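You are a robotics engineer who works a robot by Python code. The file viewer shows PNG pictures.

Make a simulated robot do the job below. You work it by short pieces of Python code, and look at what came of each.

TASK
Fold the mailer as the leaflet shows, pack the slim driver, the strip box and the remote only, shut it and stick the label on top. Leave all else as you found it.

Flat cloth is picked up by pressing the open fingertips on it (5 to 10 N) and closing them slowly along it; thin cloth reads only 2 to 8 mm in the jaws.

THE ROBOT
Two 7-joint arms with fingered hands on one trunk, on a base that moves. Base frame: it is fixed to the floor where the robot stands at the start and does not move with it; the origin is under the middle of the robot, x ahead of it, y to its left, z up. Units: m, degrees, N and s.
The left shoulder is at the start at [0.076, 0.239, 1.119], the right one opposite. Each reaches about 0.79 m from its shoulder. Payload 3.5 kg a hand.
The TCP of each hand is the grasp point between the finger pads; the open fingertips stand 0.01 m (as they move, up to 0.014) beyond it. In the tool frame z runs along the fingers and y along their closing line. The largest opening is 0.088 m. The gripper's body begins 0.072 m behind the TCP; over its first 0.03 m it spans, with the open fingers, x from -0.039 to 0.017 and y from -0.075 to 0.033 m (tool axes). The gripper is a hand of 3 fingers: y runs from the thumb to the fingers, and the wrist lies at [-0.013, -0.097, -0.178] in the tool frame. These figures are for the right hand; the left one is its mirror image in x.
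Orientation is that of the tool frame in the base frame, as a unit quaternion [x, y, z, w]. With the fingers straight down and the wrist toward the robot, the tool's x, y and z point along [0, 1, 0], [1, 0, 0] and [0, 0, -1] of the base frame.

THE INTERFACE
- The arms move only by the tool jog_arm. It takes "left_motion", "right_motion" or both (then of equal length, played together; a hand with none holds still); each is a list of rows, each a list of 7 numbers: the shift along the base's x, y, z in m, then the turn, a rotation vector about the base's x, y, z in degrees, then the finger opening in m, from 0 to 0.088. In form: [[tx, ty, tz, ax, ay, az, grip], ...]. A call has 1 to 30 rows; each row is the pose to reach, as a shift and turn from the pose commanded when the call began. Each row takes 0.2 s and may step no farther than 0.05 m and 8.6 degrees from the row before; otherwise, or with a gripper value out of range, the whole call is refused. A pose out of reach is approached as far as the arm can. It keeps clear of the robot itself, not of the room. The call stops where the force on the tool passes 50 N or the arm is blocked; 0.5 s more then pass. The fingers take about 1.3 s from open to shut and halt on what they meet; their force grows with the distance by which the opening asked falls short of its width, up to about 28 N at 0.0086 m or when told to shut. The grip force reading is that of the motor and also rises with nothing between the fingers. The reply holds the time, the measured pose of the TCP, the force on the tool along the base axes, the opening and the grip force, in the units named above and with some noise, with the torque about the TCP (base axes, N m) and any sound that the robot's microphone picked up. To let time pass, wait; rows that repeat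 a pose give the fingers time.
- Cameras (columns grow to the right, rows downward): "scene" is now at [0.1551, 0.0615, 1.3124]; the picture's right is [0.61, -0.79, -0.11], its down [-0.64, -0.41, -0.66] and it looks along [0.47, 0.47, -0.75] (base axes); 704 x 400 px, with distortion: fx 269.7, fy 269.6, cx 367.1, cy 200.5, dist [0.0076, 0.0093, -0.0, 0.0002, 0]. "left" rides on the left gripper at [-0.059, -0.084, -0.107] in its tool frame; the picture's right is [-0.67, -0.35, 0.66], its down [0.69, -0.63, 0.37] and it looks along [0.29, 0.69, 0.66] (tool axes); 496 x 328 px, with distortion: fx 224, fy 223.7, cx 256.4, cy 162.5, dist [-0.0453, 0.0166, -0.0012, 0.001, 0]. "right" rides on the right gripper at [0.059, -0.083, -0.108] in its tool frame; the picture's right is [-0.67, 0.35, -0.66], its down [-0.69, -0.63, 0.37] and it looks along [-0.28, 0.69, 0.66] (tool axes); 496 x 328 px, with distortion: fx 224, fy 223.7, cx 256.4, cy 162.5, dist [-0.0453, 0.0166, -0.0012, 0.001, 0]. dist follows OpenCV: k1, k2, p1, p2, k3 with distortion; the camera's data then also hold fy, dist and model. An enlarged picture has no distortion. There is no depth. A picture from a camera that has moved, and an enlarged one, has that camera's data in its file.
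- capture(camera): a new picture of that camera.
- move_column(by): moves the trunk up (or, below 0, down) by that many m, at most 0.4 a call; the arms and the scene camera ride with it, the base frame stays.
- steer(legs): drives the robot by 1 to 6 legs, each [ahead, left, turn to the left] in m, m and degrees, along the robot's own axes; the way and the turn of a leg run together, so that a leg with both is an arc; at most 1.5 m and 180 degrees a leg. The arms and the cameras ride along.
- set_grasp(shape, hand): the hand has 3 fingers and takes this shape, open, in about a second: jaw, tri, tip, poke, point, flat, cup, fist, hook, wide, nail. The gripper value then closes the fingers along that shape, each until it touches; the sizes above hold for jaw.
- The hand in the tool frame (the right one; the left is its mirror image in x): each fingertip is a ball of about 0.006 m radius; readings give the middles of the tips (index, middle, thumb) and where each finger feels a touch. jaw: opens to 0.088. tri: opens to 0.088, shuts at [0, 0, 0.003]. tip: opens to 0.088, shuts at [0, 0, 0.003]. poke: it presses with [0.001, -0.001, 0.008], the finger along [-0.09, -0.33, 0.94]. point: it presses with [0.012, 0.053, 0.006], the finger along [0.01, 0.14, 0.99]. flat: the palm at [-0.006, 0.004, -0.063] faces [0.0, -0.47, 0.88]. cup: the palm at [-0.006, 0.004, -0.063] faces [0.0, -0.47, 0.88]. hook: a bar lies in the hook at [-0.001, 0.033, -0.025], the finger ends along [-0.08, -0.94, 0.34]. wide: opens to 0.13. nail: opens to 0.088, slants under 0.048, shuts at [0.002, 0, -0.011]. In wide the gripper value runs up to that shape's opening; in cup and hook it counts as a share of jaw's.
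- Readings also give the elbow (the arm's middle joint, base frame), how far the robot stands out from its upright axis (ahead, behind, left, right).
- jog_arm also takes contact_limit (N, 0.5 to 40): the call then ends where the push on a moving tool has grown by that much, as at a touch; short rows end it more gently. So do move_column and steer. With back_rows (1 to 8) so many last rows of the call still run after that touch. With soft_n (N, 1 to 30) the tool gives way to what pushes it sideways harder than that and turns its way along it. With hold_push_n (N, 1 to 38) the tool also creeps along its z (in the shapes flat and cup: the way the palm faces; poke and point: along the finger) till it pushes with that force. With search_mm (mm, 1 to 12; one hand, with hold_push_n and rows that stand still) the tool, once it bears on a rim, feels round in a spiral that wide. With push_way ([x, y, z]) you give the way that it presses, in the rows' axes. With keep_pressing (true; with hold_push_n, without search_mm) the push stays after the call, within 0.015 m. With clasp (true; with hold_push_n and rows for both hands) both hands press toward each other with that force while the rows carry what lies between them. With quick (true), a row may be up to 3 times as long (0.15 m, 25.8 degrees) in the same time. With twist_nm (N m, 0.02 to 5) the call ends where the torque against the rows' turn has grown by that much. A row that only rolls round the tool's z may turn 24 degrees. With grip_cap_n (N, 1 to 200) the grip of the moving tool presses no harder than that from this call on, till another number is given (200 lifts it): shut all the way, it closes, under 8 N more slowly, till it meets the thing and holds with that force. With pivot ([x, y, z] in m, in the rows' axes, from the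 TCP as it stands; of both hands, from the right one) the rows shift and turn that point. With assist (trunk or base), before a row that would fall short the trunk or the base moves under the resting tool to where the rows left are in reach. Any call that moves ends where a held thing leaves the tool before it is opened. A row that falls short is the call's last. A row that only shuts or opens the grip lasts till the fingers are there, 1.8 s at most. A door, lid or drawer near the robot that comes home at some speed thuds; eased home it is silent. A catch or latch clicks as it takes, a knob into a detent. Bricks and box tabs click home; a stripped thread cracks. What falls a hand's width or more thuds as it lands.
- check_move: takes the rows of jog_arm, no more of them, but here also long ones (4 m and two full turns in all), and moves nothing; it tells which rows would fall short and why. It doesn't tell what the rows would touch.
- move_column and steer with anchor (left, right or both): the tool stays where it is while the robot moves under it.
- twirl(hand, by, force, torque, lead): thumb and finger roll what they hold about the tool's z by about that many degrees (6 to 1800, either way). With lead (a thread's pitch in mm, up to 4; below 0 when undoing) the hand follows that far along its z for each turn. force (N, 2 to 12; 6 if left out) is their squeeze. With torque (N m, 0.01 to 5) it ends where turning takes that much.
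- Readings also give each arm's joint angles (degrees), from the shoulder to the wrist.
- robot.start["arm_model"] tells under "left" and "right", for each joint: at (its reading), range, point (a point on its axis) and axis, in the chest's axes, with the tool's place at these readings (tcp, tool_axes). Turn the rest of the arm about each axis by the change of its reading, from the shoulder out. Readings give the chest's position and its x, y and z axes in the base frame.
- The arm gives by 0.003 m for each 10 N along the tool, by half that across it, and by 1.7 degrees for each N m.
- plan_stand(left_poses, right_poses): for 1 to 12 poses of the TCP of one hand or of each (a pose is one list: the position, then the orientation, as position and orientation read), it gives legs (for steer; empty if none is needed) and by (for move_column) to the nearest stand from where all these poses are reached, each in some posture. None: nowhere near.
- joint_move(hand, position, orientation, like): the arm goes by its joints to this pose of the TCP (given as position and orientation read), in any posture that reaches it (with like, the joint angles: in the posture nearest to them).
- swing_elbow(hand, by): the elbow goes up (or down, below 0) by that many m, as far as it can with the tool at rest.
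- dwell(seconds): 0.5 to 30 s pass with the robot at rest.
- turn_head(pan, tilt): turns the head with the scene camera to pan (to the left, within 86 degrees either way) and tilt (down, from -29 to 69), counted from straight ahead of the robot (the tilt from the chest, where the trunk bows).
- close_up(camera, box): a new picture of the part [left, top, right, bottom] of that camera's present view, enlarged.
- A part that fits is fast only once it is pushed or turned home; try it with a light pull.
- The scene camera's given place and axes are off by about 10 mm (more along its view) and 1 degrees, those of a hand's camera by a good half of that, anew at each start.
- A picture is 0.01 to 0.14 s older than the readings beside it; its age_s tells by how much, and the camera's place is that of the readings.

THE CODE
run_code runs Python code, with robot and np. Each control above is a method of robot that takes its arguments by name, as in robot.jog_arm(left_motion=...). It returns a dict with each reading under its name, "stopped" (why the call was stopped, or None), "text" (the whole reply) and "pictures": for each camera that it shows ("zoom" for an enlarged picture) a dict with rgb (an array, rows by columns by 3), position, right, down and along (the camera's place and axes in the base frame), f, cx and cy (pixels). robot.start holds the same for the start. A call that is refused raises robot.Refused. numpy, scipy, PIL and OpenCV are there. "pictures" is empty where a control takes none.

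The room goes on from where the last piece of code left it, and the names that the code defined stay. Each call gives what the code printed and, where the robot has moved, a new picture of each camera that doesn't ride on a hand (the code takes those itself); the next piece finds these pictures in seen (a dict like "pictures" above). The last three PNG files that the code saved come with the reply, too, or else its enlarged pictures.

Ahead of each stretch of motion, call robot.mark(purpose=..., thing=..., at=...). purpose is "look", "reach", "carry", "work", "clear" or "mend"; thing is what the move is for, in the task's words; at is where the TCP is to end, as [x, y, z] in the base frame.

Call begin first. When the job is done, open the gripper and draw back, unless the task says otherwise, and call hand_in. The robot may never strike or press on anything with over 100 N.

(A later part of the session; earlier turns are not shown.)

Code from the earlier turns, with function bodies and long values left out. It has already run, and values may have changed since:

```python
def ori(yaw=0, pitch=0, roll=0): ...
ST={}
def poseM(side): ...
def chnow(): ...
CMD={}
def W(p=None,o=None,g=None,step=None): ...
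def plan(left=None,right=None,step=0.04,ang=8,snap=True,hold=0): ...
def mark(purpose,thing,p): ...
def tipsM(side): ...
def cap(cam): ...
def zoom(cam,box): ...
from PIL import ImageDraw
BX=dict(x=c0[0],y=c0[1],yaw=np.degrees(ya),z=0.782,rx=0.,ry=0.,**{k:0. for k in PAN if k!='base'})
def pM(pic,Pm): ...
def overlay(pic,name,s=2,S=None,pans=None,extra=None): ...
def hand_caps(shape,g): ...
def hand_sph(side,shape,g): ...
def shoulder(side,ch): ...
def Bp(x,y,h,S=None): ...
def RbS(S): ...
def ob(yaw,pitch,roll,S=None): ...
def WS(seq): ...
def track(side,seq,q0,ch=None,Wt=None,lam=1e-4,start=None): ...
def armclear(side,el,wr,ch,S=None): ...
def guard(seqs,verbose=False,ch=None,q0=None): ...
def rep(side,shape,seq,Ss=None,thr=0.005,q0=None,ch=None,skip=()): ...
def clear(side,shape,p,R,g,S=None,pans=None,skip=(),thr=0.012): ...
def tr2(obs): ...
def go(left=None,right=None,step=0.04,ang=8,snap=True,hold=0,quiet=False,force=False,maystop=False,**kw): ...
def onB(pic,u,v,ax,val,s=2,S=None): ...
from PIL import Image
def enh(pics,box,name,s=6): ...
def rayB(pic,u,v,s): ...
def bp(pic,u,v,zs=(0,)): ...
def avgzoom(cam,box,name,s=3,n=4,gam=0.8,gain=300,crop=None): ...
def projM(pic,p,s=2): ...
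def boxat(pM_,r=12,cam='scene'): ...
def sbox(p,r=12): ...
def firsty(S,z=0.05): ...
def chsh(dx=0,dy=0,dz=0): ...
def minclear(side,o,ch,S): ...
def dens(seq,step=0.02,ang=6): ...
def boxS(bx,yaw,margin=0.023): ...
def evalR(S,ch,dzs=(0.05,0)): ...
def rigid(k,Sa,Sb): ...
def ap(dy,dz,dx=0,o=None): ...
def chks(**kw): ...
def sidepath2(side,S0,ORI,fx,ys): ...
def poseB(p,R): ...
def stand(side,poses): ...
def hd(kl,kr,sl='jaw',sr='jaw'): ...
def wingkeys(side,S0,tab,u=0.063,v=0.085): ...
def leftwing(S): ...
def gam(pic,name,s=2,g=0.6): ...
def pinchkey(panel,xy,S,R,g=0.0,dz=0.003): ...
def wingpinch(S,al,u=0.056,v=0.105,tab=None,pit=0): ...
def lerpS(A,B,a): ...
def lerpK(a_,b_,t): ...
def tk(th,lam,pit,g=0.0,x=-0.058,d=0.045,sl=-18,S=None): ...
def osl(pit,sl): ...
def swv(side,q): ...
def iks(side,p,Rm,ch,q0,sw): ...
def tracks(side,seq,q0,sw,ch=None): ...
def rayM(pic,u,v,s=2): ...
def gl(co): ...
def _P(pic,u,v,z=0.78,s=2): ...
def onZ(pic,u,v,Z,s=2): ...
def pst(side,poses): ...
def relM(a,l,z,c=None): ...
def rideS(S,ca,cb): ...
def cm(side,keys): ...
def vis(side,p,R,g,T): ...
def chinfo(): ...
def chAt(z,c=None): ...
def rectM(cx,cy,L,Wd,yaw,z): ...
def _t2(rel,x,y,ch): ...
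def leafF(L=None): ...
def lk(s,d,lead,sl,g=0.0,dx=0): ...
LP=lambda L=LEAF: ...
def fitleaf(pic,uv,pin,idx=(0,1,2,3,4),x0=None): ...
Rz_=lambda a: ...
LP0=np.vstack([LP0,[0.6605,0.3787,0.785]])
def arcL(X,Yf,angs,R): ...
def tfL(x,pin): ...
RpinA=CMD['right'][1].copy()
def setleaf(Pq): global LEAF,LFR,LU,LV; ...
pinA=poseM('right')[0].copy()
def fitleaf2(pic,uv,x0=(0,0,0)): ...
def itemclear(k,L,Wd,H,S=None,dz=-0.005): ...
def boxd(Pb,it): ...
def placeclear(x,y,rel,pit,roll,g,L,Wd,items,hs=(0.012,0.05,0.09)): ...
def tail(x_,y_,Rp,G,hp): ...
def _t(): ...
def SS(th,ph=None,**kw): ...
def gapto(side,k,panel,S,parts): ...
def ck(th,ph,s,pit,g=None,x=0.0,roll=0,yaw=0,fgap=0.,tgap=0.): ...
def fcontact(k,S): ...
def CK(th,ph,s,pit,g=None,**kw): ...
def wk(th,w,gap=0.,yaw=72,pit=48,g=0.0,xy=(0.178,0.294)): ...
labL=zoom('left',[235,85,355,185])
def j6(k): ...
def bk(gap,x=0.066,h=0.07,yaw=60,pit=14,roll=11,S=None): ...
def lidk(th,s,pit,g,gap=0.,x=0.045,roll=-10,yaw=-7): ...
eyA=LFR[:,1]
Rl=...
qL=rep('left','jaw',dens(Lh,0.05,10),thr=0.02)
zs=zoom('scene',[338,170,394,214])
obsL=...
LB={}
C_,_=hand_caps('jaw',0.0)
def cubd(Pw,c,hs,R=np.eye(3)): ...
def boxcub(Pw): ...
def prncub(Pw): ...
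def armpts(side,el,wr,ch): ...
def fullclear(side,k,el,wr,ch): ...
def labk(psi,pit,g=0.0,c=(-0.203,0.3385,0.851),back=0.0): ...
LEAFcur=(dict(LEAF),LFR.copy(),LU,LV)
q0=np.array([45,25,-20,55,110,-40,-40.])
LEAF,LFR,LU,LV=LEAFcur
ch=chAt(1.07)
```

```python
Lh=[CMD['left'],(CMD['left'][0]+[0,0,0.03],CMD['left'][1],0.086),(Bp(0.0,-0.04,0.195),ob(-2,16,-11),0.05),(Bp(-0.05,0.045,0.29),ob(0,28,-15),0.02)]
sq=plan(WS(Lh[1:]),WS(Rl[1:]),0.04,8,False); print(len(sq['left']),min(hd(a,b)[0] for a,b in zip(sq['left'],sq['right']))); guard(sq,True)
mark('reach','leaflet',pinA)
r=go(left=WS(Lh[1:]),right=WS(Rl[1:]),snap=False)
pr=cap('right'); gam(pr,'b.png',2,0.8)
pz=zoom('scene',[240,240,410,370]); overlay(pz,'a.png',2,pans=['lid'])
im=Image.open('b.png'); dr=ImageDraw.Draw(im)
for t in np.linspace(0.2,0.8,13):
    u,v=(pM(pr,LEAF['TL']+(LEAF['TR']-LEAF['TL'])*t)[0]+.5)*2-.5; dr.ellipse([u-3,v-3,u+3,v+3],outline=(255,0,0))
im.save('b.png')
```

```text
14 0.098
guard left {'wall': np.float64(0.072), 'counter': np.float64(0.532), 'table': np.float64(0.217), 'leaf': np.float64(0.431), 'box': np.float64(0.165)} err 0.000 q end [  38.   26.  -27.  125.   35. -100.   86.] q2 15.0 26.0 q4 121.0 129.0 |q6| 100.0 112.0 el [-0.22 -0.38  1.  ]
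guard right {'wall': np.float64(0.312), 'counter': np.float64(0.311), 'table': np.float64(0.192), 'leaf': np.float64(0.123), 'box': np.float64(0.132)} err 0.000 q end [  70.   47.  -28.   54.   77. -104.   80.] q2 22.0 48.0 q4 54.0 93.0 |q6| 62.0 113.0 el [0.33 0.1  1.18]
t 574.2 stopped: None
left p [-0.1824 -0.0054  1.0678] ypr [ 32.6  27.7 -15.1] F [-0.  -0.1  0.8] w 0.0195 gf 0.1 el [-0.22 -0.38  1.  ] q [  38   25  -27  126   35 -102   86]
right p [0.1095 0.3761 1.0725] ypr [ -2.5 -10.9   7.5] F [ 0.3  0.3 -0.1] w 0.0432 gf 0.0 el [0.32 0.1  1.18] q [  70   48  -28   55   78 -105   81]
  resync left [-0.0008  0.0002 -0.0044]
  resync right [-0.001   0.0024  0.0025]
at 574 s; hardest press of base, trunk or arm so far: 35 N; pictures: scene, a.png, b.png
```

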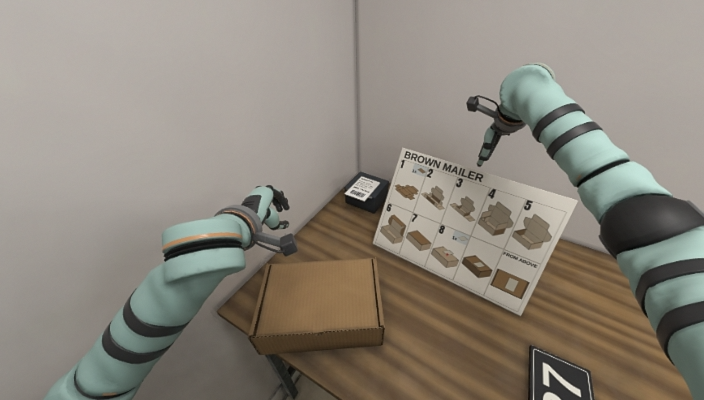

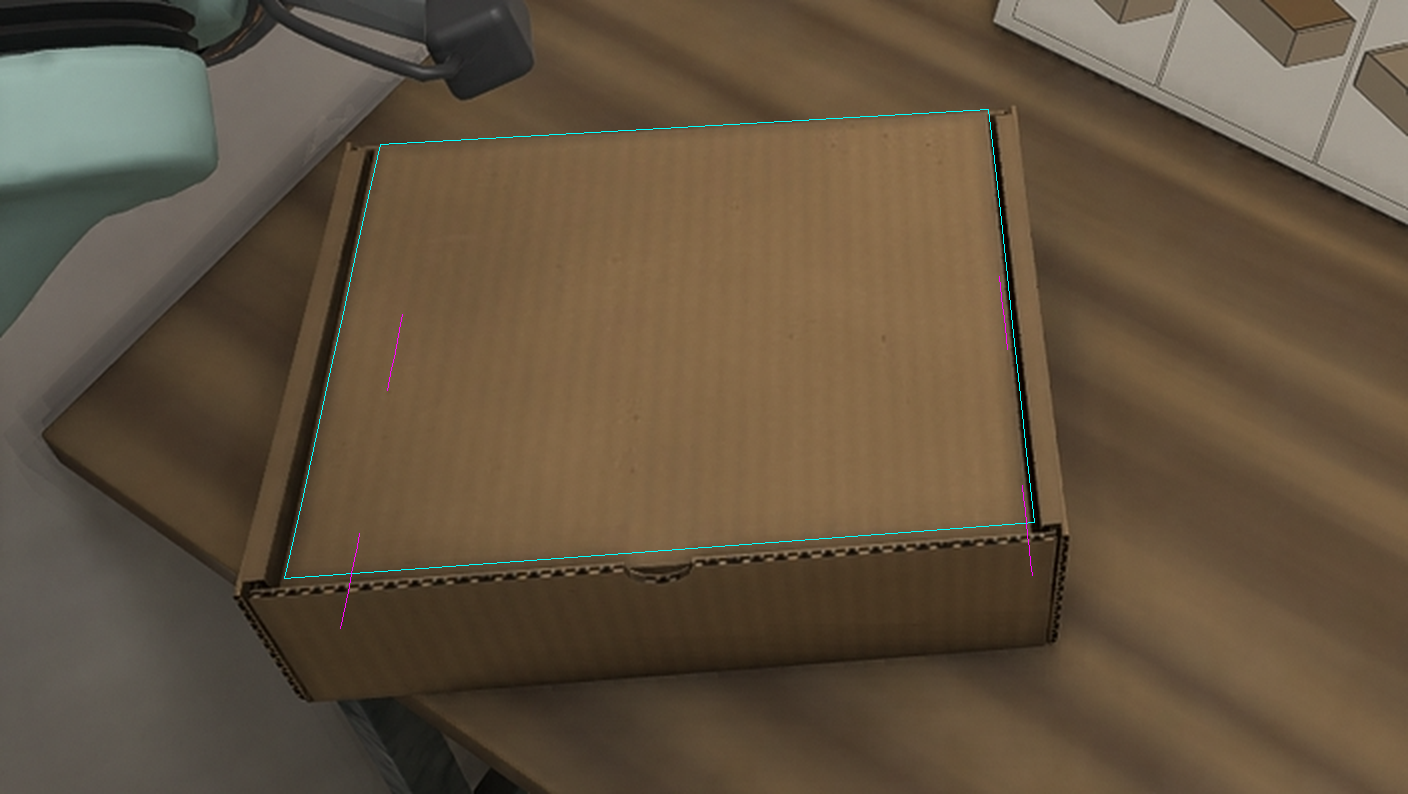

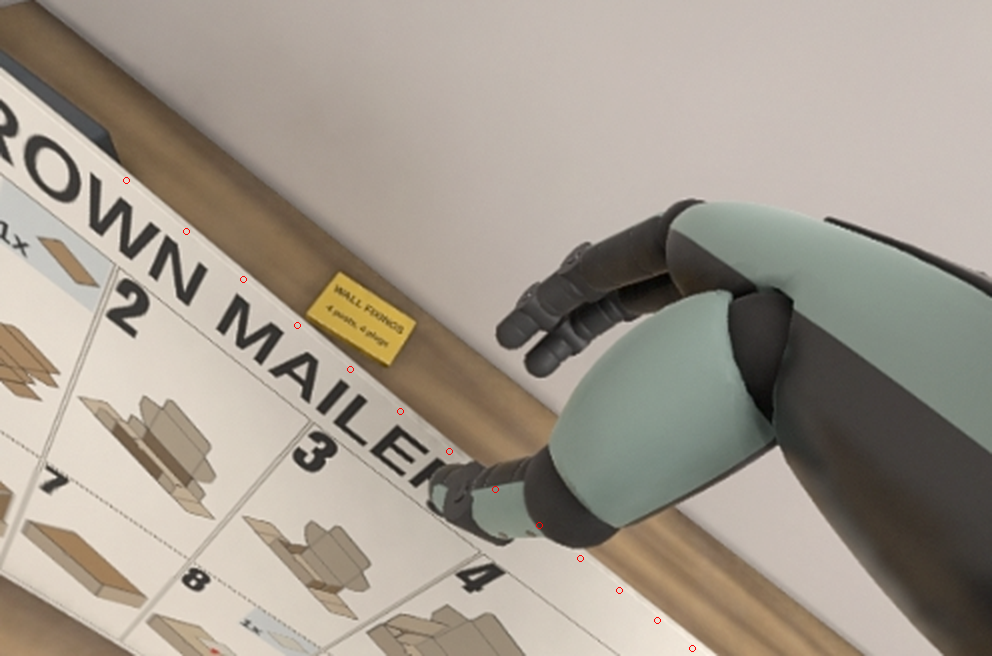

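```python
zz=[zoom('scene',[415,215,545,315]) for i in range(4)]
a=np.mean([p['rgb'].astype(float) for p in zz],0)
import cv2
# rectify the leaflet's lower right part
us=np.linspace(0.16,0.424,1320); vs=np.linspace(0.135,0.0,675)
U,V=np.meshgrid(us,vs); Pw=LEAF['BL']+U[...,None]*LFR[:,0]+V[...,None]*LFR[:,1]
uv=pM(zz[0],Pw.reshape(-1,3)).reshape(len(vs),len(us),2).astype(np.float32)
o=cv2.remap(a.astype(np.float32),uv[...,0],uv[...,1],cv2.INTER_CUBIC)
Image.fromarray(np.clip((np.clip(o,0,255)/255)**0.8*290,0,255).astype('uint8')).save('a.png')
```

```text
at 574 s; hardest press of base, trunk or arm so far: 35 N; pictures: a.png
```

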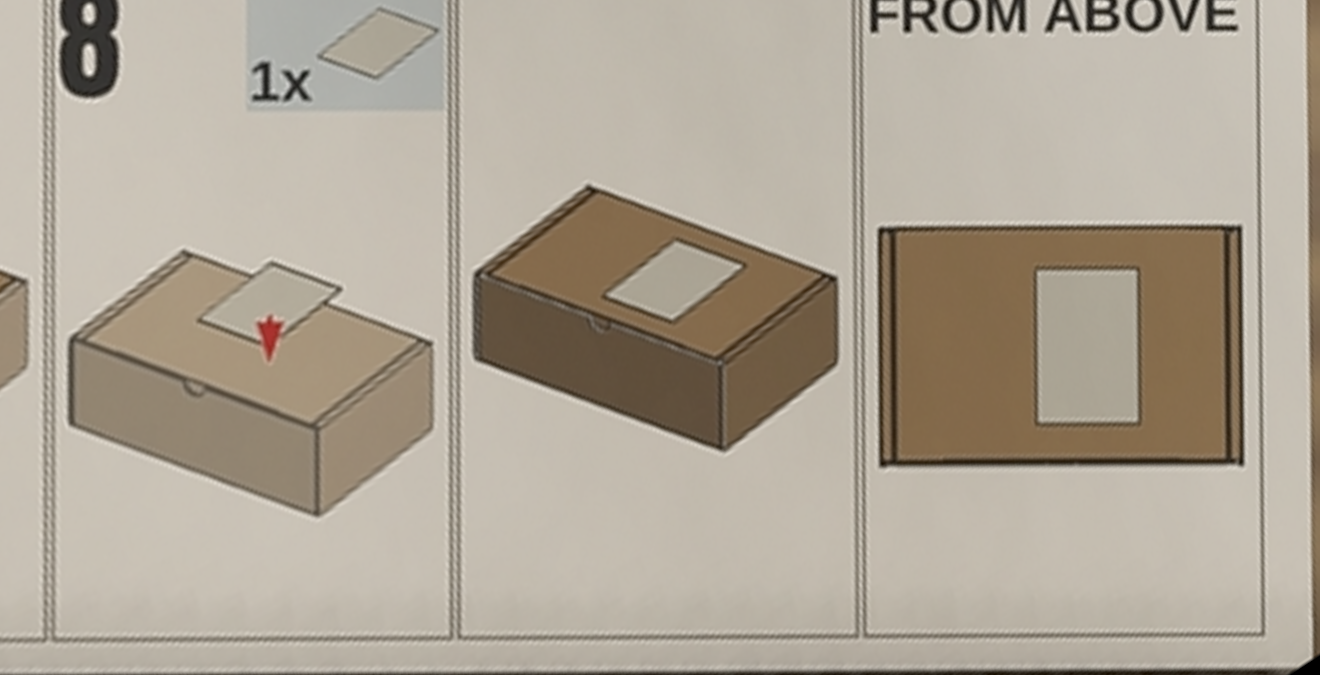

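```python
r=go(right=[W(pinA+eyA*0.015,RpinA,0.035),W(pinA,RpinA,0.02)],step=0.02)
r=go(right=[W(pinA,RpinA,0.0)],hold=2,maystop=True)
print(tipsM('right'))
```

```text
t 575.5 stopped: None
right p [0.1081 0.3474 1.0224] ypr [ -2.5 -10.7   7.7] F [-0.4  0.6  0.4] w 0.024 gf 14.1 el [0.35 0.09 1.14] q [  61   49  -29   67   77 -104   88]
t 577.8 stopped: None
right p [0.1085 0.3473 1.0224] ypr [ -2.4 -10.9   7.7] F [-0.8 -0.1 -0.3] w 0.0 gf 28.2 el [0.35 0.09 1.14] q [  61   49  -29   67   77 -104   88]
  > right_touch: [[0.0055, 0.0046, 0.002], [-0.0112, 0.0028, 0.0018], [-0.0003, 0.0002, 0.0015]]
[[0.1029 0.3534 1.019 ]
 [0.1189 0.3516 1.0164]
 [0.1081 0.3443 1.0221]]
at 578 s; hardest press of base, trunk or arm so far: 35 N; pictures: scene
```

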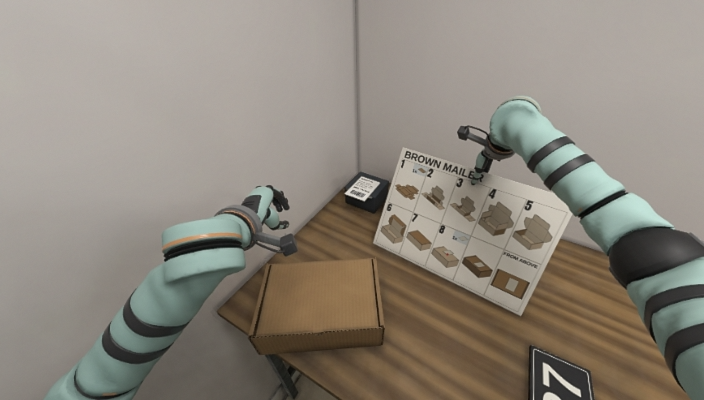

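```python
pA=CMD['right'][0].copy(); rad=0.2752; a0=np.radians(28.2)
def arc(pin,yawd,ang):
    y=np.array([-np.sin(np.radians(yawd)),np.cos(np.radians(yawd)),0]); a=np.radians(ang)
    return pin+y*rad*(np.sin(a)-np.sin(a0))+np.array([0,0,rad*(np.cos(a)-np.cos(a0))])
pT=np.array([0.4429,0.3329,pA[2]]); RT=Rz_(3.2)@RpinA
up1=arc(pA,-4.7,15)+[0,0,0.011]; up2=arc(pT,-1.5,15)+[0,0,0.011]
print(up1,up2)
mark('carry','leaflet',pT)
r=go(right=[W(arc(pA,-4.7,24)+[0,0,0.001],RpinA,0,0.012),W(arc(pA,-4.7,19)+[0,0,0.002],RpinA,0,0.015),W(up1,RpinA,0,0.015)],maystop=True)
ps=cap('scene'); gam(ps,'a.png',2,0.8)
```

```text
[0.1037 0.2904 1.0586] [0.4414 0.2741 1.0586]
t 579.8 stopped: None
right p [0.1035 0.2874 1.0579] ypr [ -2.5 -10.9   7.7] F [ 0.   0.1 -2.8] w 0.0 gf 28.0 el [0.38 0.09 1.15] q [  59   54  -29   86   88 -118  106]
  > right_touch: [[0.004, 0.0022, 0.002], [-0.0103, 0.0, 0.0035], [-0.0002, -0.0004, 0.002]]
at 580 s; hardest press of base, trunk or arm so far: 35 N; pictures: scene, a.png
```

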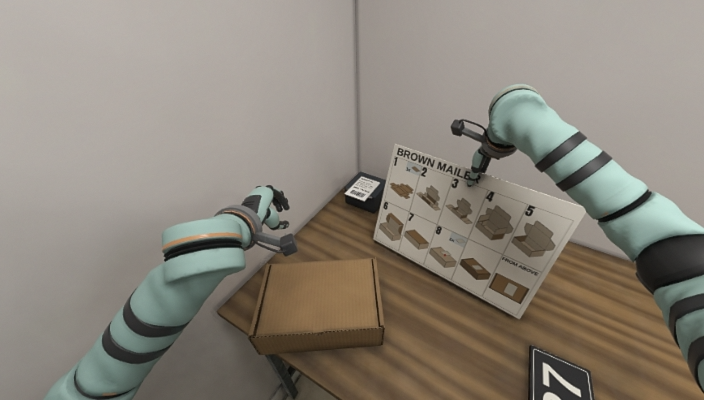

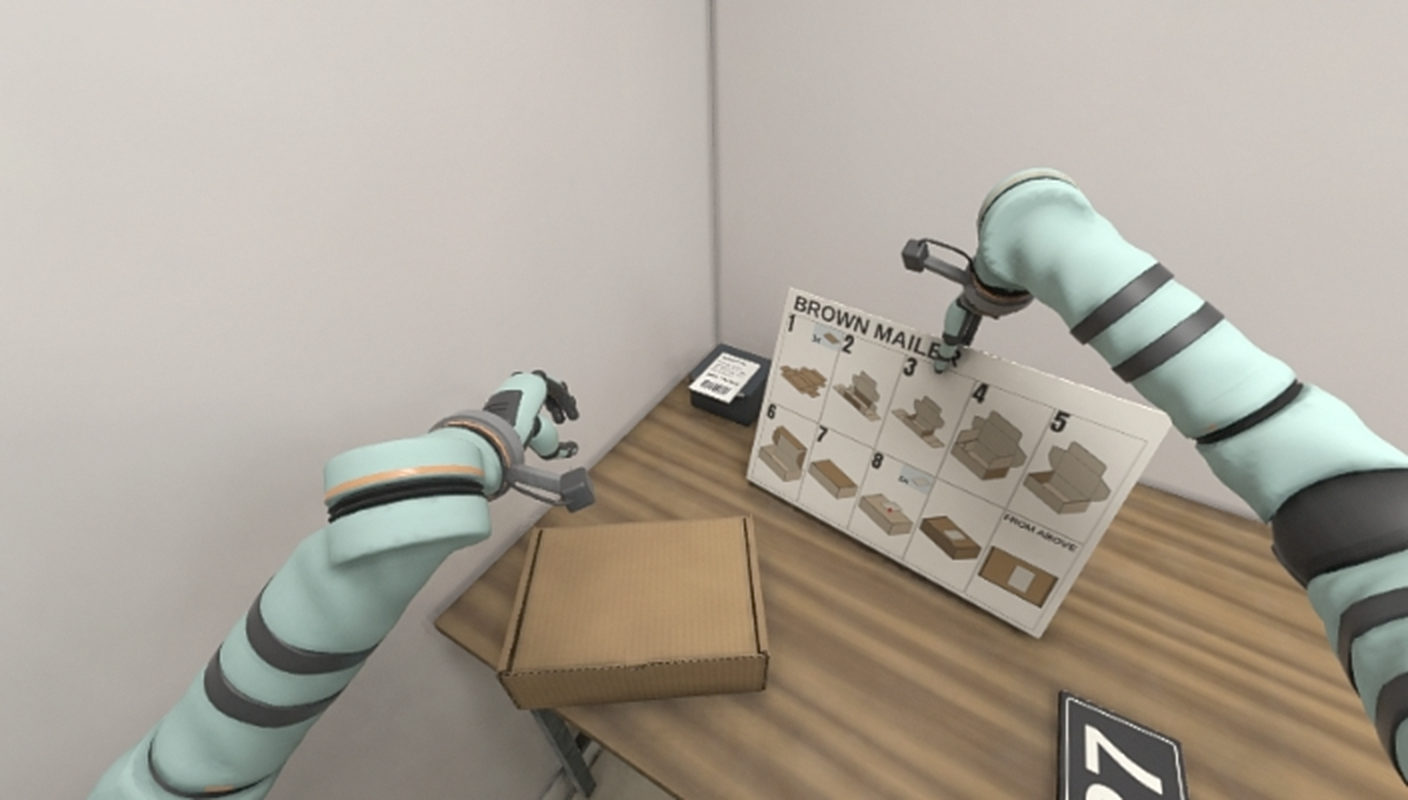

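```python
p1=CMD['right'][0]
ws=[W(p1+(up2-p1)*0.05,RpinA,0,0.012),W(p1+(up2-p1)*0.93,RT,0,0.028),W(up2,RT,0,0.012)]
print(guard(plan(None,ws),True))
r=go(right=ws,maystop=True)
ps=cap('scene'); gam(ps,'a.png',2,0.8)
```

```text
guard right {'wall': np.float64(0.448), 'counter': np.float64(0.268), 'table': np.float64(0.301), 'leaf': np.float64(0.178), 'box': np.float64(0.386)} err 0.000 q end [  -5.   78.   28.   95.  102. -100.   64.] q2 54.0 81.0 q4 85.0 99.0 |q6| 99.0 117.0 el [ 0.6  -0.03  1.16]
True
t 583.2 stopped: None
right p [0.4418 0.2709 1.0556] ypr [  0.7 -11.2   7.9] F [ 0.8  0.4 -2.3] w 0.0 gf 27.7 el [ 0.6  -0.03  1.16] q [  -5   77   29   95  103 -102   64]
  > right_touch: [[0.0046, 0.0036, 0.0015], [-0.0098, 0.001, 0.0031], [0.0003, -0.0013, 0.002]]
at 583 s; hardest press of base, trunk or arm so far: 35 N; pictures: scene, a.png
```

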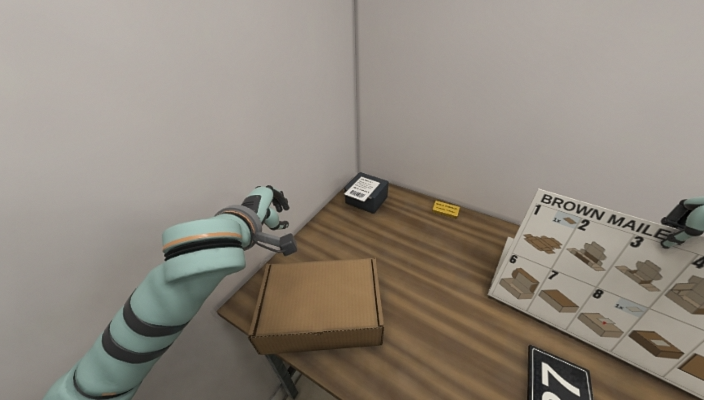

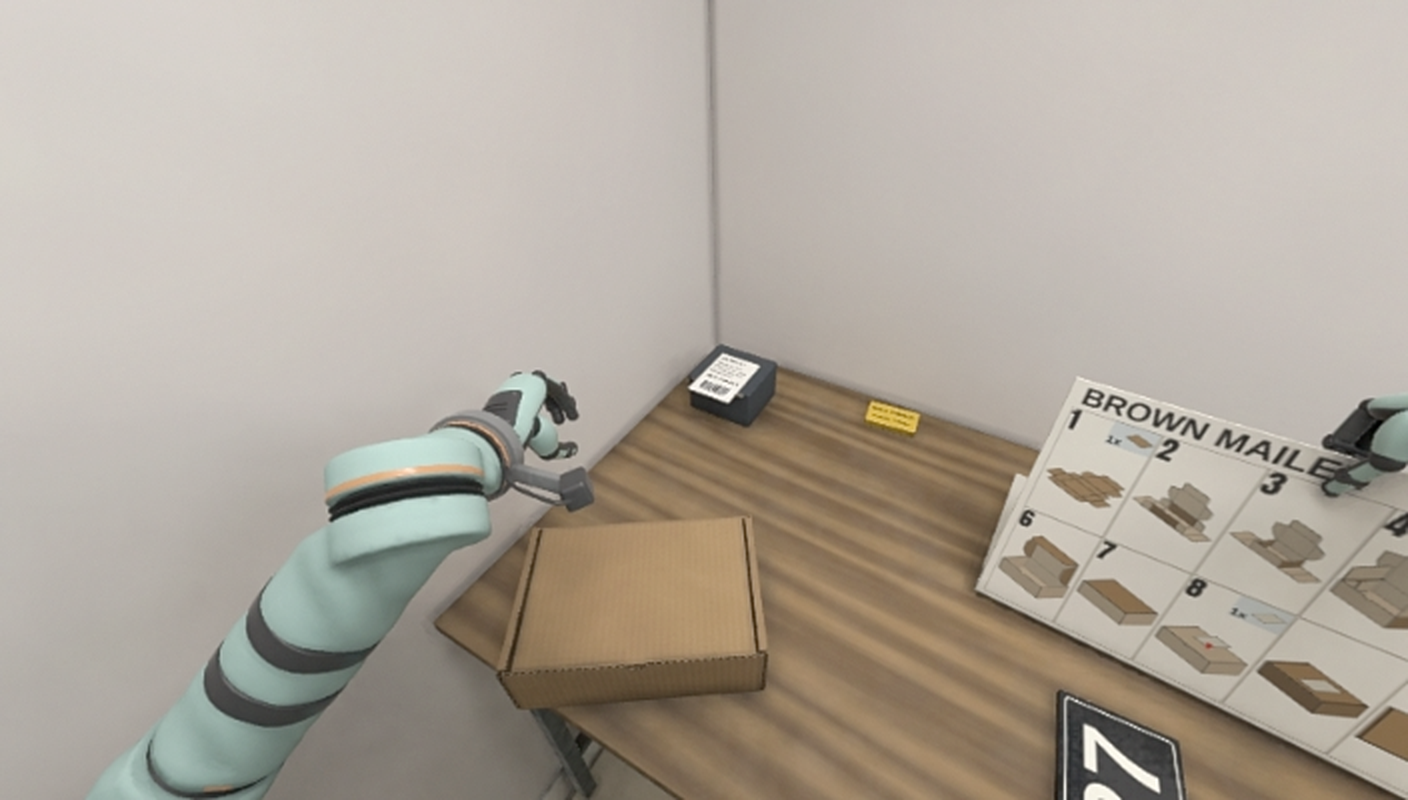

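```python
pn=poseM('right')[0]
x=fitleaf(ps,[(977,588),(1077,376),(1016,475)],pn,idx=(0,2,4))
print('front edge pts',onZ(ps,977,590,0.787).round(4),onZ(ps,1378,797,0.787).round(4))
print(LP0[:2])
```

```text
yaw,ry,rx [-3.7 -0.7 13.7] slip mm [0.8 3.1 3.4] res px 1.8
[[0.231  0.218  0.7886]
 [0.6534 0.1801 0.7913]
 [0.2352 0.2953 1.0823]
 [0.6522 0.2581 1.0849]
 [0.2466 0.3985 0.8379]
 [0.6689 0.3606 0.8405]]
front edge pts [0.2337 0.2183 0.787 ] [0.601  0.1768 0.787 ]
[[0.2321 0.202  0.78  ]
 [0.656  0.1911 0.78  ]]
at 583 s; hardest press of base, trunk or arm so far: 35 N; pictures: none, as the robot has not moved
```

```python
RT2=Rz_(4.0)@RT
r=go(right=[W(arc(pT,-1.5,15)+[0,0,0.008],RT2,0,0.002),W(arc(pT,-1.5,15)+[0,0,0.0015],RT2,0,0.005),W(arc(pT,-1.5,20)+[0,0,0.001],RT2,0,0.012),W(arc(pT,-1.5,25)+[0,0,0.0008],RT2,0,0.012),W(pT+[0,0,0.001],RT2,0,0.008)],contact_limit=8,maystop=True,hold=1)
ps=cap('scene'); gam(ps,'a.png',2,0.8)
im=Image.open('a.png'); dr=ImageDraw.Draw(im)
for p in LP0:
    u,v=(pM(ps,p)[0]+.5)*2-.5; dr.ellipse([u-3,v-3,u+3,v+3],outline=(255,0,0))
im.save('a.png')
```

```text
t 587.0 stopped: None
right p [0.4442 0.33   1.0239] ypr [  4.7 -11.3   8. ] F [-0.8 -0.2 -1.9] w 0.0 gf 27.8 el [0.56 0.01 1.13] q [ 13  73  16  77  97 -98  48]
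  > right_touch: [[0.0052, 0.0026, 0.0029], [-0.0077, 0.0025, 0.0031], [-0.0002, -0.0007, 0.0028]]
at 587 s; hardest press of base, trunk or arm so far: 35 N; pictures: scene, a.png
```

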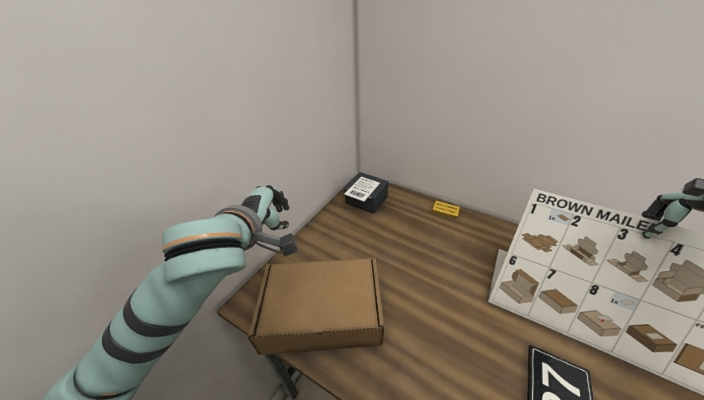

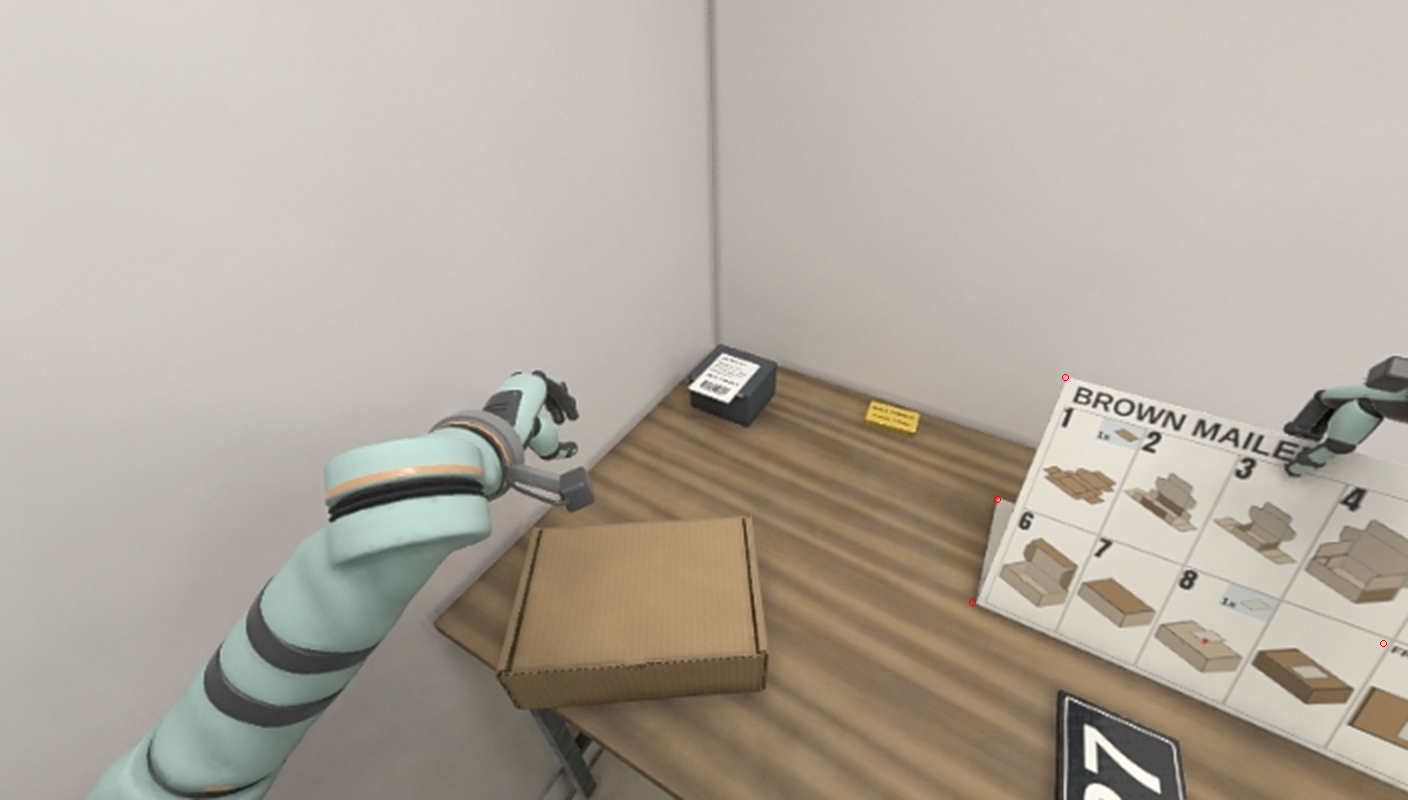

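```python
setleaf(LP0); eyT=LFR[:,1]
PSI,PIT=48,57
pP=CMD['right'][0]+[0,0,-0.002]; RP=CMD['right'][1]
pre=labk(PSI,PIT,0.035,back=0.11); preH=(pre[0]+[0,0,0.165],ori(PSI-6,PIT-12,0),0.035)
Rl=[(pP,RP,0.0),(pP,RP,0.04),(pP+eyT*0.055,RP,0.045),(np.array([0.37,0.32,1.1]),ori(10,-4,6),0.045),(np.array([0.15,0.28,1.08]),ori(26,20,3),0.04),preH]
dR=dens(Rl,0.06,10); qR=rep('right','jaw',dR,thr=0.012)
print('swv',swv('right',qR))
DZ=0.145; ch=chAt(1.213-DZ)
k=(preH[0]-[0,0,DZ],preH[1],0.035)
q,el,e,wr=iks('right',k[0],k[1],ch,qR,swv('right',qR)); print(q.round(),el.round(2),fullclear('right',k,el,wr,ch))
ap=[k,labk(PSI,PIT,0.035,back=0.05),labk(PSI,PIT,0.03,back=0.0)]
dA=dens(ap,0.025,5); o=track('right',dA,q,ch)
for kk,(q_,el,e,wr) in zip(dA,o): print(kk[0].round(3),q_.round(),'e%.3f'%e,el.round(2),fullclear('right',kk,el,wr,ch))
```

```text
0 [0.443 0.333 1.023] g0.000 [ 14  72  15  77  96 -98  48]  el [0.56 0.01 1.13] mid/LEAF:9.7 itip/LEAF:0.0 thumb/LEAF:6.0 mtip/LEAF:2.2 ttip/LEAF:-8.0 index/LEAF:7.3 
1 [0.443 0.333 1.023] g0.040 [ 14  72  15  77  96 -98  48]  el [0.56 0.01 1.13] ttip/LEAF:10.9 
2 [0.444 0.359 1.072] g0.045 [  27   76   10   67   98 -103   46]  el [0.54 0.04 1.16]  
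3 [0.407 0.34  1.086] g0.045 [  22   77   11   80   99 -102   53]  el [0.55 0.03 1.16]  
4 [0.37 0.32 1.1 ] g0.045 [  20   77   12   90   98 -102   60]  el [0.56 0.02 1.16]  
5 [0.315 0.31  1.095] g0.044 [ 22  73   9  99  90 -98  64]  el [0.54 0.03 1.14]  
6 [0.26 0.3  1.09] g0.042 [ 25  69   4 106  80 -95  67]  el [0.53 0.03 1.12]  
7 [0.205 0.29  1.085] g0.041 [ 29  63  -2 110  70 -92  68]  el [0.5  0.04 1.1 ]  
8 [0.15 0.28 1.08] g0.040 [ 32  57  -8 112  59 -89  69]  el [0.47 0.05 1.08]  
9 [0.096 0.277 1.068] g0.039 [ 35  50 -14 110  47 -83  67]  el [0.43 0.05 1.06]  
10 [0.042 0.273 1.055] g0.038 [ 38  43 -19 106  35 -75  66]  el [0.4  0.05 1.05]  
11 [-0.012  0.27   1.043] g0.037 [ 41  37 -24 100  24 -66  65]  el [0.36 0.04 1.03]  
12 [-0.066  0.267  1.03 ] g0.036 [ 44  31 -29  91  11 -56  65]  el [0.33 0.04 1.03]  
13 [-0.119  0.263  1.018] g0.035 [ 48  24 -32  80  -3 -44  67]  el [0.29 0.03 1.03]  
swv 46.009718241276104
[ 49.  28. -29.  95.   0. -53.  67.] [0.29 0.06 0.85] {'hbox': (np.float64(-0.003), 'cam'), 'hprn': (np.float64(0.0831), 'mtip'), 'htab': np.float64(0.067), 'abox': np.float64(0.023), 'atab': np.float64(0.01), 'awall': np.float64(0.32), 'aleaf': np.float64(0.097)}
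[-0.119  0.263  0.873] [ 49.  28. -29.  95.   0. -53.  67.] e0.000 [0.29 0.06 0.85] {'hbox': (np.float64(-0.003), 'cam'), 'hprn': (np.float64(0.0831), 'mtip'), 'htab': np.float64(0.067), 'abox': np.float64(0.023), 'atab': np.float64(0.01), 'awall': np.float64(0.32), 'aleaf': np.float64(0.097)}
[-0.134  0.277  0.866] [ 50.  27. -29.  88.  -9. -43.  69.] e0.000 [0.28 0.06 0.86] {'hbox': (np.float64(-0.014), 'cam'), 'hprn': (np.float64(0.0639), 'mtip'), 'htab': np.float64(0.06), 'abox': np.float64(0.011), 'atab': np.float64(0.01), 'awall': np.float64(0.312), 'aleaf': np.float64(0.098)}
[-0.149  0.29   0.859] [ 51.  24. -28.  80. -21. -32.  72.] e0.000 [0.27 0.05 0.85] {'hbox': (np.float64(0.0), 'wrist'), 'hprn': (np.float64(0.0454), 'mtip'), 'htab': np.float64(0.047), 'abox': np.float64(0.004), 'atab': np.float64(0.008), 'awall': np.float64(0.304), 'aleaf': np.float64(0.096)}
[-0.164  0.303  0.853] [ 51.  19. -22.  71. -38. -19.  77.] e0.000 [0.24 0.04 0.85] {'hbox': (np.float64(0.001), 'wrist'), 'hprn': (np.float64(0.0287), 'mtip'), 'htab': np.float64(0.026), 'abox': np.float64(0.005), 'atab': np.float64(0.004), 'awall': np.float64(0.295), 'aleaf': np.float64(0.102)}
[-0.176  0.315  0.853] [ 54.  17. -20.  65. -43. -15.  78.] e0.000 [0.23 0.04 0.86] {'hbox': (np.float64(0.003), 'wrist'), 'hprn': (np.float64(0.0197), 'mtip'), 'htab': np.float64(0.026), 'abox': np.float64(0.007), 'atab': np.float64(0.011), 'awall': np.float64(0.282), 'aleaf': np.float64(0.109)}
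[-0.189  0.326  0.853] [ 57.  13. -15.  58. -51. -11.  79.] e0.000 [0.2  0.03 0.86] {'hbox': (np.float64(0.009), 'wrist'), 'hprn': (np.float64(0.0134), 'mtip'), 'htab': np.float64(0.026), 'abox': np.float64(0.012), 'atab': np.float64(0.019), 'awall': np.float64(0.27), 'aleaf': np.float64(0.119)}
[-0.201  0.337  0.853] [ 61.   7.  -4.  50. -66.  -3.  79.] e0.000 [0.17 0.02 0.87] {'hbox': (np.float64(0.018), 'wrist'), 'hprn': (np.float64(0.0115), 'mtip'), 'htab': np.float64(0.026), 'abox': np.float64(0.014), 'atab': np.float64(0.029), 'awall': np.float64(0.257), 'aleaf': np.float64(0.14)}
at 587 s; hardest press of base, trunk or arm so far: 35 N; pictures: none, as the robot has not moved
```

```python
def LK(dx=0,dy=0,dz=0,g=0.0,psi=None,pit=None):
    k=labk(psi or PSI,pit or PIT,g); return (k[0]+[dx,dy,dz],k[1],g)
for PSI,PIT,DZ,sw in [(47,56,0.145,47),(47,56,0.145,62),(47,56,0.16,65),(44,52,0.15,62)]:
    ch=chAt(1.213-DZ); k=LK(0.1,-0.002,0.02,0.035)
    q,el,e,wr=iks('right',k[0],k[1],ch,np.array([49,28,-29,85,-20,-40,70.]),sw)
    print('---',PSI,PIT,DZ,sw)
    ap=[k,LK(0.05,-0.002,0.0,0.035),LK(0,0,0,0.03)]
    dA=dens(ap,0.03,5); o=track('right',dA,q,ch)
    for kk,(q_,el,e,wr) in zip(dA,o): print(kk[0].round(3),q_.round(),'sw %.0f'%swv('right',q_),'e%.3f'%e,el.round(2),{a:(float(b[0]),b[1]) if isinstance(b,tuple) else float(b) for a,b in fullclear('right',kk,el,wr,ch).items() if a!='awall'})
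```

```text
--- 47 56 0.145 47
[-0.101  0.335  0.873] [ 49.  32. -25.  80. -23. -22.  75.] sw 47 e0.000 [0.31 0.07 0.86] {'hbox': (0.033, 'cam'), 'hprn': (0.0586, 'itip'), 'htab': 0.05, 'abox': 0.071, 'atab': 0.02, 'aleaf': 0.068}
[-0.126  0.335  0.863] [ 51.  27. -24.  74. -28. -19.  75.] sw 43 e0.000 [0.28 0.06 0.86] {'hbox': (0.033, 'cam'), 'hprn': (0.035, 'itip'), 'htab': 0.04, 'abox': 0.051, 'atab': 0.016, 'aleaf': 0.078}
[-0.151  0.335  0.853] [ 54.  21. -21.  66. -36. -16.  75.] sw 37 e0.000 [0.25 0.05 0.86] {'hbox': (0.03, 'wrist'), 'hprn': (0.0159, 'mtip'), 'htab': 0.03, 'abox': 0.034, 'atab': 0.015, 'aleaf': 0.092}
[-0.176  0.336  0.853] [ 57.  16. -17.  59. -43. -13.  75.] sw 32 e0.000 [0.21 0.04 0.87] {'hbox': (0.019, 'wrist'), 'hprn': (0.0123, 'mtip'), 'htab': 0.03, 'abox': 0.023, 'atab': 0.021, 'aleaf': 0.11}
[-0.201  0.337  0.853] [ 61.   9.  -8.  51. -56.  -7.  76.] sw 21 e0.000 [0.18 0.03 0.88] {'hbox': (0.015, 'wrist'), 'hprn': (0.0113, 'mtip'), 'htab': 0.03, 'abox': 0.012, 'atab': 0.031, 'aleaf': 0.136}
--- 47 56 0.145 62
[-0.101  0.335  0.873] [ 54.  40. -38.  80. -31. -28.  98.] sw 62 e0.000 [0.32 0.09 0.9 ] {'hbox': (0.033, 'cam'), 'hprn': (0.0586, 'itip'), 'htab': 0.05, 'abox': 0.071, 'atab': 0.051, 'aleaf': 0.062}
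[-0.126  0.335  0.863] [ 56.  35. -38.  74. -36. -27.  99.] sw 59 e0.000 [0.29 0.09 0.89] {'hbox': (0.033, 'cam'), 'hprn': (0.035, 'itip'), 'htab': 0.04, 'abox': 0.051, 'atab': 0.044, 'aleaf': 0.07}
[-0.151  0.335  0.853] [ 58.  30. -37.  67. -43. -24. 102.] sw 56 e0.000 [0.26 0.08 0.89] {'hbox': (0.03, 'wrist'), 'hprn': (0.0159, 'mtip'), 'htab': 0.03, 'abox': 0.034, 'atab': 0.034, 'aleaf': 0.079}
[-0.176  0.336  0.853] [ 61.  25. -36.  60. -48. -22. 104.] sw 54 e0.000 [0.23 0.07 0.89] {'hbox': (0.019, 'wrist'), 'hprn': (0.0123, 'mtip'), 'htab': 0.03, 'abox': 0.023, 'atab': 0.034, 'aleaf': 0.094}
[-0.201  0.337  0.853] [ 65.  20. -34.  51. -57. -20. 110.] sw 52 e0.000 [0.2  0.07 0.9 ] {'hbox': (0.015, 'wrist'), 'hprn': (0.0113, 'mtip'), 'htab': 0.03, 'abox': 0.015, 'atab': 0.034, 'aleaf': 0.111}
--- 47 56 0.16 65
[-0.101  0.335  0.873] [ 56.  43. -40.  84. -25. -31.  97.] sw 65 e0.000 [0.32 0.11 0.89] {'hbox': (0.033, 'cam'), 'hprn': (0.0586, 'itip'), 'htab': 0.05, 'abox': 0.071, 'atab': 0.047, 'aleaf': 0.056}
[-0.126  0.335  0.863] [ 58.  38. -40.  78. -29. -30.  98.] sw 63 e0.000 [0.3  0.1  0.89] {'hbox': (0.033, 'cam'), 'hprn': (0.035, 'itip'), 'htab': 0.04, 'abox': 0.051, 'atab': 0.041, 'aleaf': 0.06}
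[-0.151  0.335  0.853] [ 60.  33. -40.  71. -35. -28. 100.] sw 60 e0.000 [0.27 0.09 0.88] {'hbox': (0.03, 'wrist'), 'hprn': (0.0159, 'mtip'), 'htab': 0.03, 'abox': 0.034, 'atab': 0.034, 'aleaf': 0.067}
[-0.176  0.336  0.853] [ 63.  29. -39.  65. -39. -27. 101.] sw 59 e0.000 [0.24 0.09 0.89] {'hbox': (0.019, 'wrist'), 'hprn': (0.0123, 'mtip'), 'htab': 0.03, 'abox': 0.023, 'atab': 0.034, 'aleaf': 0.078}
[-0.201  0.337  0.853] [ 66.  24. -39.  57. -45. -24. 104.] sw 57 e0.000 [0.21 0.08 0.89] {'hbox': (0.015, 'wrist'), 'hprn': (0.0113, 'mtip'), 'htab': 0.03, 'abox': 0.017, 'atab': 0.034, 'aleaf': 0.094}
--- 44 52 0.15 62
[-0.101  0.335  0.873] [ 55.  41. -38.  83. -15. -35.  87.] sw 62 e0.000 [0.32 0.1  0.9 ] {'hbox': (0.028, 'cam'), 'hprn': (0.0572, 'itip'), 'htab': 0.064, 'abox': 0.064, 'atab': 0.052, 'aleaf': 0.066}
[-0.126  0.335  0.863] [ 58.  36. -38.  77. -19. -34.  88.] sw 60 e0.000 [0.29 0.09 0.89] {'hbox': (0.031, 'cam'), 'hprn': (0.0333, 'itip'), 'htab': 0.054, 'abox': 0.043, 'atab': 0.047, 'aleaf': 0.072}
[-0.151  0.335  0.853] [ 60.  31. -38.  70. -24. -32.  90.] sw 58 e0.000 [0.26 0.09 0.89] {'hbox': (0.021, 'wrist'), 'hprn': (0.0144, 'itip'), 'htab': 0.044, 'abox': 0.025, 'atab': 0.045, 'aleaf': 0.079}
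[-0.176  0.336  0.853] [ 63.  27. -38.  63. -28. -30.  91.] sw 57 e0.000 [0.23 0.08 0.9 ] {'hbox': (0.012, 'wrist'), 'hprn': (0.0114, 'mtip'), 'htab': 0.044, 'abox': 0.016, 'atab': 0.048, 'aleaf': 0.091}
[-0.201  0.337  0.853] [ 67.  22. -37.  55. -33. -27.  94.] sw 55 e0.000 [0.2  0.07 0.9 ] {'hbox': (0.01, 'wrist'), 'hprn': (0.0105, 'mtip'), 'htab': 0.044, 'abox': 0.01, 'atab': 0.048, 'aleaf': 0.108}
at 587 s; hardest press of base, trunk or arm so far: 35 N; pictures: none, as the robot has not moved
```

```python
PSI,PIT,DZ=48,56,0.155
kpre=LK(0.1,-0.002,0.03,0.035); preH=(kpre[0]+[0,0,DZ],kpre[1],0.035)
q00=np.array(ST['right_joint angles'])
for mid in [[(np.array([0.37,0.32,1.1]),ori(12,0,5),0.045),(np.array([0.15,0.31,1.085]),ori(28,26,3),0.04)],
            [(np.array([0.37,0.32,1.1]),ori(25,-5,5),0.045),(np.array([0.15,0.31,1.085]),ori(48,10,3),0.04)],
            [(np.array([0.37,0.345,1.1]),ori(15,15,5),0.045),(np.array([0.2,0.36,1.1]),ori(35,50,3),0.04)],
            [(np.array([0.37,0.35,1.1]),ori(10,0,5),0.045),(np.array([0.12,0.38,1.09]),ori(25,10,3),0.04)],
            [(np.array([0.38,0.37,1.1]),ori(25,15,3),0.045),(np.array([0.22,0.38,1.12]),ori(48,50,0),0.04)]]:
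    Rl=[(pP,RP,0.04),(pP+eyT*0.055,RP,0.045)]+mid+[preH]
    dR=dens(Rl,0.05,8); o=track('right',dR,q00)
    mc=min([v for k in dR[2:] for v in clear('right','jaw',*k,thr=0.05).values()]+[50])
    print('swv end %.0f'%swv('right',o[-1][0]),o[-1][0].round(),'min clear',mc,'arm-leaf',round(min(armclear('right',k[1],k[3],chnow())['leaf'] for k in o),3),'q4max',max(k[0][3] for k in o).round())
```

```text
swv end 34 [ 48.  22. -17.  64.  -3. -11.  39.] min clear 20.0 arm-leaf 0.12 q4max 108.0
swv end 24 [ 47.  16.  -8.  63.  23. -11.   5.] min clear 20.0 arm-leaf 0.12 q4max 92.0
swv end 24 [ 47.  17.  -8.  63.  22. -11.   6.] min clear 20.0 arm-leaf 0.094 q4max 104.0
swv end 34 [ 48.  21. -16.  64.  -1. -11.  37.] min clear 20.0 arm-leaf 0.12 q4max 86.0
swv end 8 [ 47.   9.   6.  63.  45. -17. -28.] min clear 20.0 arm-leaf 0.072 q4max 91.0
at 587 s; hardest press of base, trunk or arm so far: 35 N; pictures: none, as the robot has not moved
```

```python
preH=(np.array([-0.045,0.325,1.05]),ori(42,38,0),0.035)
Rl=[(pP,RP,0.0),(pP,RP,0.04),(pP+eyT*0.055,RP,0.045),(np.array([0.37,0.315,1.1]),ori(10,-2,6),0.045),(np.array([0.17,0.28,1.085]),ori(26,22,3),0.04),preH]
dR=dens(Rl,0.05,8); o=track('right',dR,q00); qH=o[-1][0]; print(qH.round(),'swv',swv('right',qH),o[-1][1].round(3))
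ch=chAt(1.213-DZ)
for sw in (swv('right',qH),70):
    q,el,e,wr=iks('right',preH[0],preH[1],chnow(),qH,sw); print('high',q.round(),el.round(3))
    k=(preH[0]-[0,0,DZ],preH[1],0.035); q,el,e,wr=iks('right',k[0],k[1],ch,q,sw)
    ap=[k,LK(0.09,-0.003,0.012,0.035,pit=52),LK(0.05,-0.002,0.0,0.035),LK(0,0,0,0.03)]
    dA=dens(ap,0.04,8); o=track('right',dA,q,ch)
    for kk,(q_,el,e,wr) in zip(dA,o): print(kk[0].round(3),q_.round(),'sw %.0f'%swv('right',q_),'e%.3f'%e,el.round(2),{a:(float(b[0]),b[1]) if isinstance(b,tuple) else float(b) for a,b in fullclear('right',kk,el,wr,ch).items() if a!='awall'})
```

```text
[ 49.  35. -24.  81.  26. -47.  47.] swv 48.06202472683519 [0.331 0.058 1.058]
high [ 49.  35. -24.  81.  26. -47.  47.] [0.331 0.058 1.058]
[-0.045  0.325  0.895] [ 50.  41. -20.  98.  27. -56.  53.] sw 48 e0.000 [0.34 0.09 0.88] {'hbox': (0.069, 'cam'), 'hprn': (0.1126, 'itip'), 'htab': 0.092, 'abox': 0.125, 'atab': 0.034, 'aleaf': 0.075}
[-0.078  0.329  0.88 ] [ 49.  36. -21.  90.  14. -41.  51.] sw 46 e0.000 [0.32 0.08 0.86] {'hbox': (0.04, 'cam'), 'hprn': (0.0783, 'itip'), 'htab': 0.075, 'abox': 0.093, 'atab': 0.019, 'aleaf': 0.07}
[-0.111  0.334  0.865] [ 50.  29. -20.  81.  -1. -25.  50.] sw 41 e0.000 [0.29 0.06 0.85] {'hbox': (0.032, 'cam'), 'hprn': (0.045, 'itip'), 'htab': 0.056, 'abox': 0.067, 'atab': 0.004, 'aleaf': 0.07}
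[-0.131  0.334  0.859] [ 51.  24. -18.  75.  -8. -20.  49.] sw 36 e0.000 [0.26 0.05 0.84] {'hbox': (0.034, 'cam'), 'hprn': (0.0288, 'itip'), 'htab': 0.043, 'abox': 0.051, 'atab': -0.002, 'aleaf': 0.079}
[-0.151  0.335  0.853] [ 53.  18. -14.  69. -16. -14.  47.] sw 29 e0.000 [0.24 0.04 0.84] {'hbox': (0.034, 'wrist'), 'hprn': (0.0158, 'mtip'), 'htab': 0.03, 'abox': 0.037, 'atab': -0.005, 'aleaf': 0.091}
[-0.176  0.336  0.853] [ 56.  14. -11.  62. -20. -11.  46.] sw 25 e0.000 [0.21 0.04 0.85] {'hbox': (0.022, 'wrist'), 'hprn': (0.0123, 'mtip'), 'htab': 0.03, 'abox': 0.026, 'atab': 0.004, 'aleaf': 0.108}
[-0.201  0.337  0.853] [ 61.   9.  -6.  55. -26.  -7.  45.] sw 19 e0.000 [0.18 0.03 0.86] {'hbox': (0.018, 'wrist'), 'hprn': (0.0113, 'mtip'), 'htab': 0.03, 'abox': 0.015, 'atab': 0.017, 'aleaf': 0.129}
high [ 56.  47. -44.  82.  23. -43.  68.] [0.353 0.085 1.11 ]
[-0.045  0.325  0.895] [ 58.  55. -39.  98.  24. -53.  75.] sw 70 e0.000 [0.36 0.12 0.94] {'hbox': (0.069, 'cam'), 'hprn': (0.1126, 'itip'), 'htab': 0.092, 'abox': 0.125, 'atab': 0.098, 'aleaf': 0.075}
[-0.078  0.329  0.88 ] [ 56.  48. -38.  91.   7. -41.  76.] sw 65 e0.000 [0.34 0.11 0.91] {'hbox': (0.04, 'cam'), 'hprn': (0.0783, 'itip'), 'htab': 0.075, 'abox': 0.093, 'atab': 0.069, 'aleaf': 0.065}
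[-0.111  0.334  0.865] [ 55.  38. -34.  81. -13. -28.  78.] sw 57 e0.000 [0.31 0.09 0.88] {'hbox': (0.032, 'cam'), 'hprn': (0.045, 'itip'), 'htab': 0.056, 'abox': 0.067, 'atab': 0.037, 'aleaf': 0.061}
[-0.131  0.334  0.859] [ 55.  32. -31.  75. -22. -24.  79.] sw 52 e0.000 [0.28 0.08 0.87] {'hbox': (0.034, 'cam'), 'hprn': (0.0288, 'itip'), 'htab': 0.043, 'abox': 0.051, 'atab': 0.025, 'aleaf': 0.068}
[-0.151  0.335  0.853] [ 55.  26. -26.  69. -33. -19.  80.] sw 45 e0.000 [0.26 0.07 0.86] {'hbox': (0.034, 'wrist'), 'hprn': (0.0158, 'mtip'), 'htab': 0.03, 'abox': 0.037, 'atab': 0.014, 'aleaf': 0.077}
[-0.176  0.336  0.853] [ 58.  21. -24.  63. -39. -16.  81.] sw 41 e0.000 [0.23 0.06 0.86] {'hbox': (0.022, 'wrist'), 'hprn': (0.0123, 'mtip'), 'htab': 0.03, 'abox': 0.026, 'atab': 0.02, 'aleaf': 0.093}
[-0.201  0.337  0.853] [ 62.  15. -19.  55. -48. -13.  82.] sw 35 e0.000 [0.2  0.05 0.87] {'hbox': (0.018, 'wrist'), 'hprn': (0.0113, 'mtip'), 'htab': 0.03, 'abox': 0.017, 'atab': 0.027, 'aleaf': 0.113}
at 587 s; hardest press of base, trunk or arm so far: 35 N; pictures: none, as the robot has not moved
```

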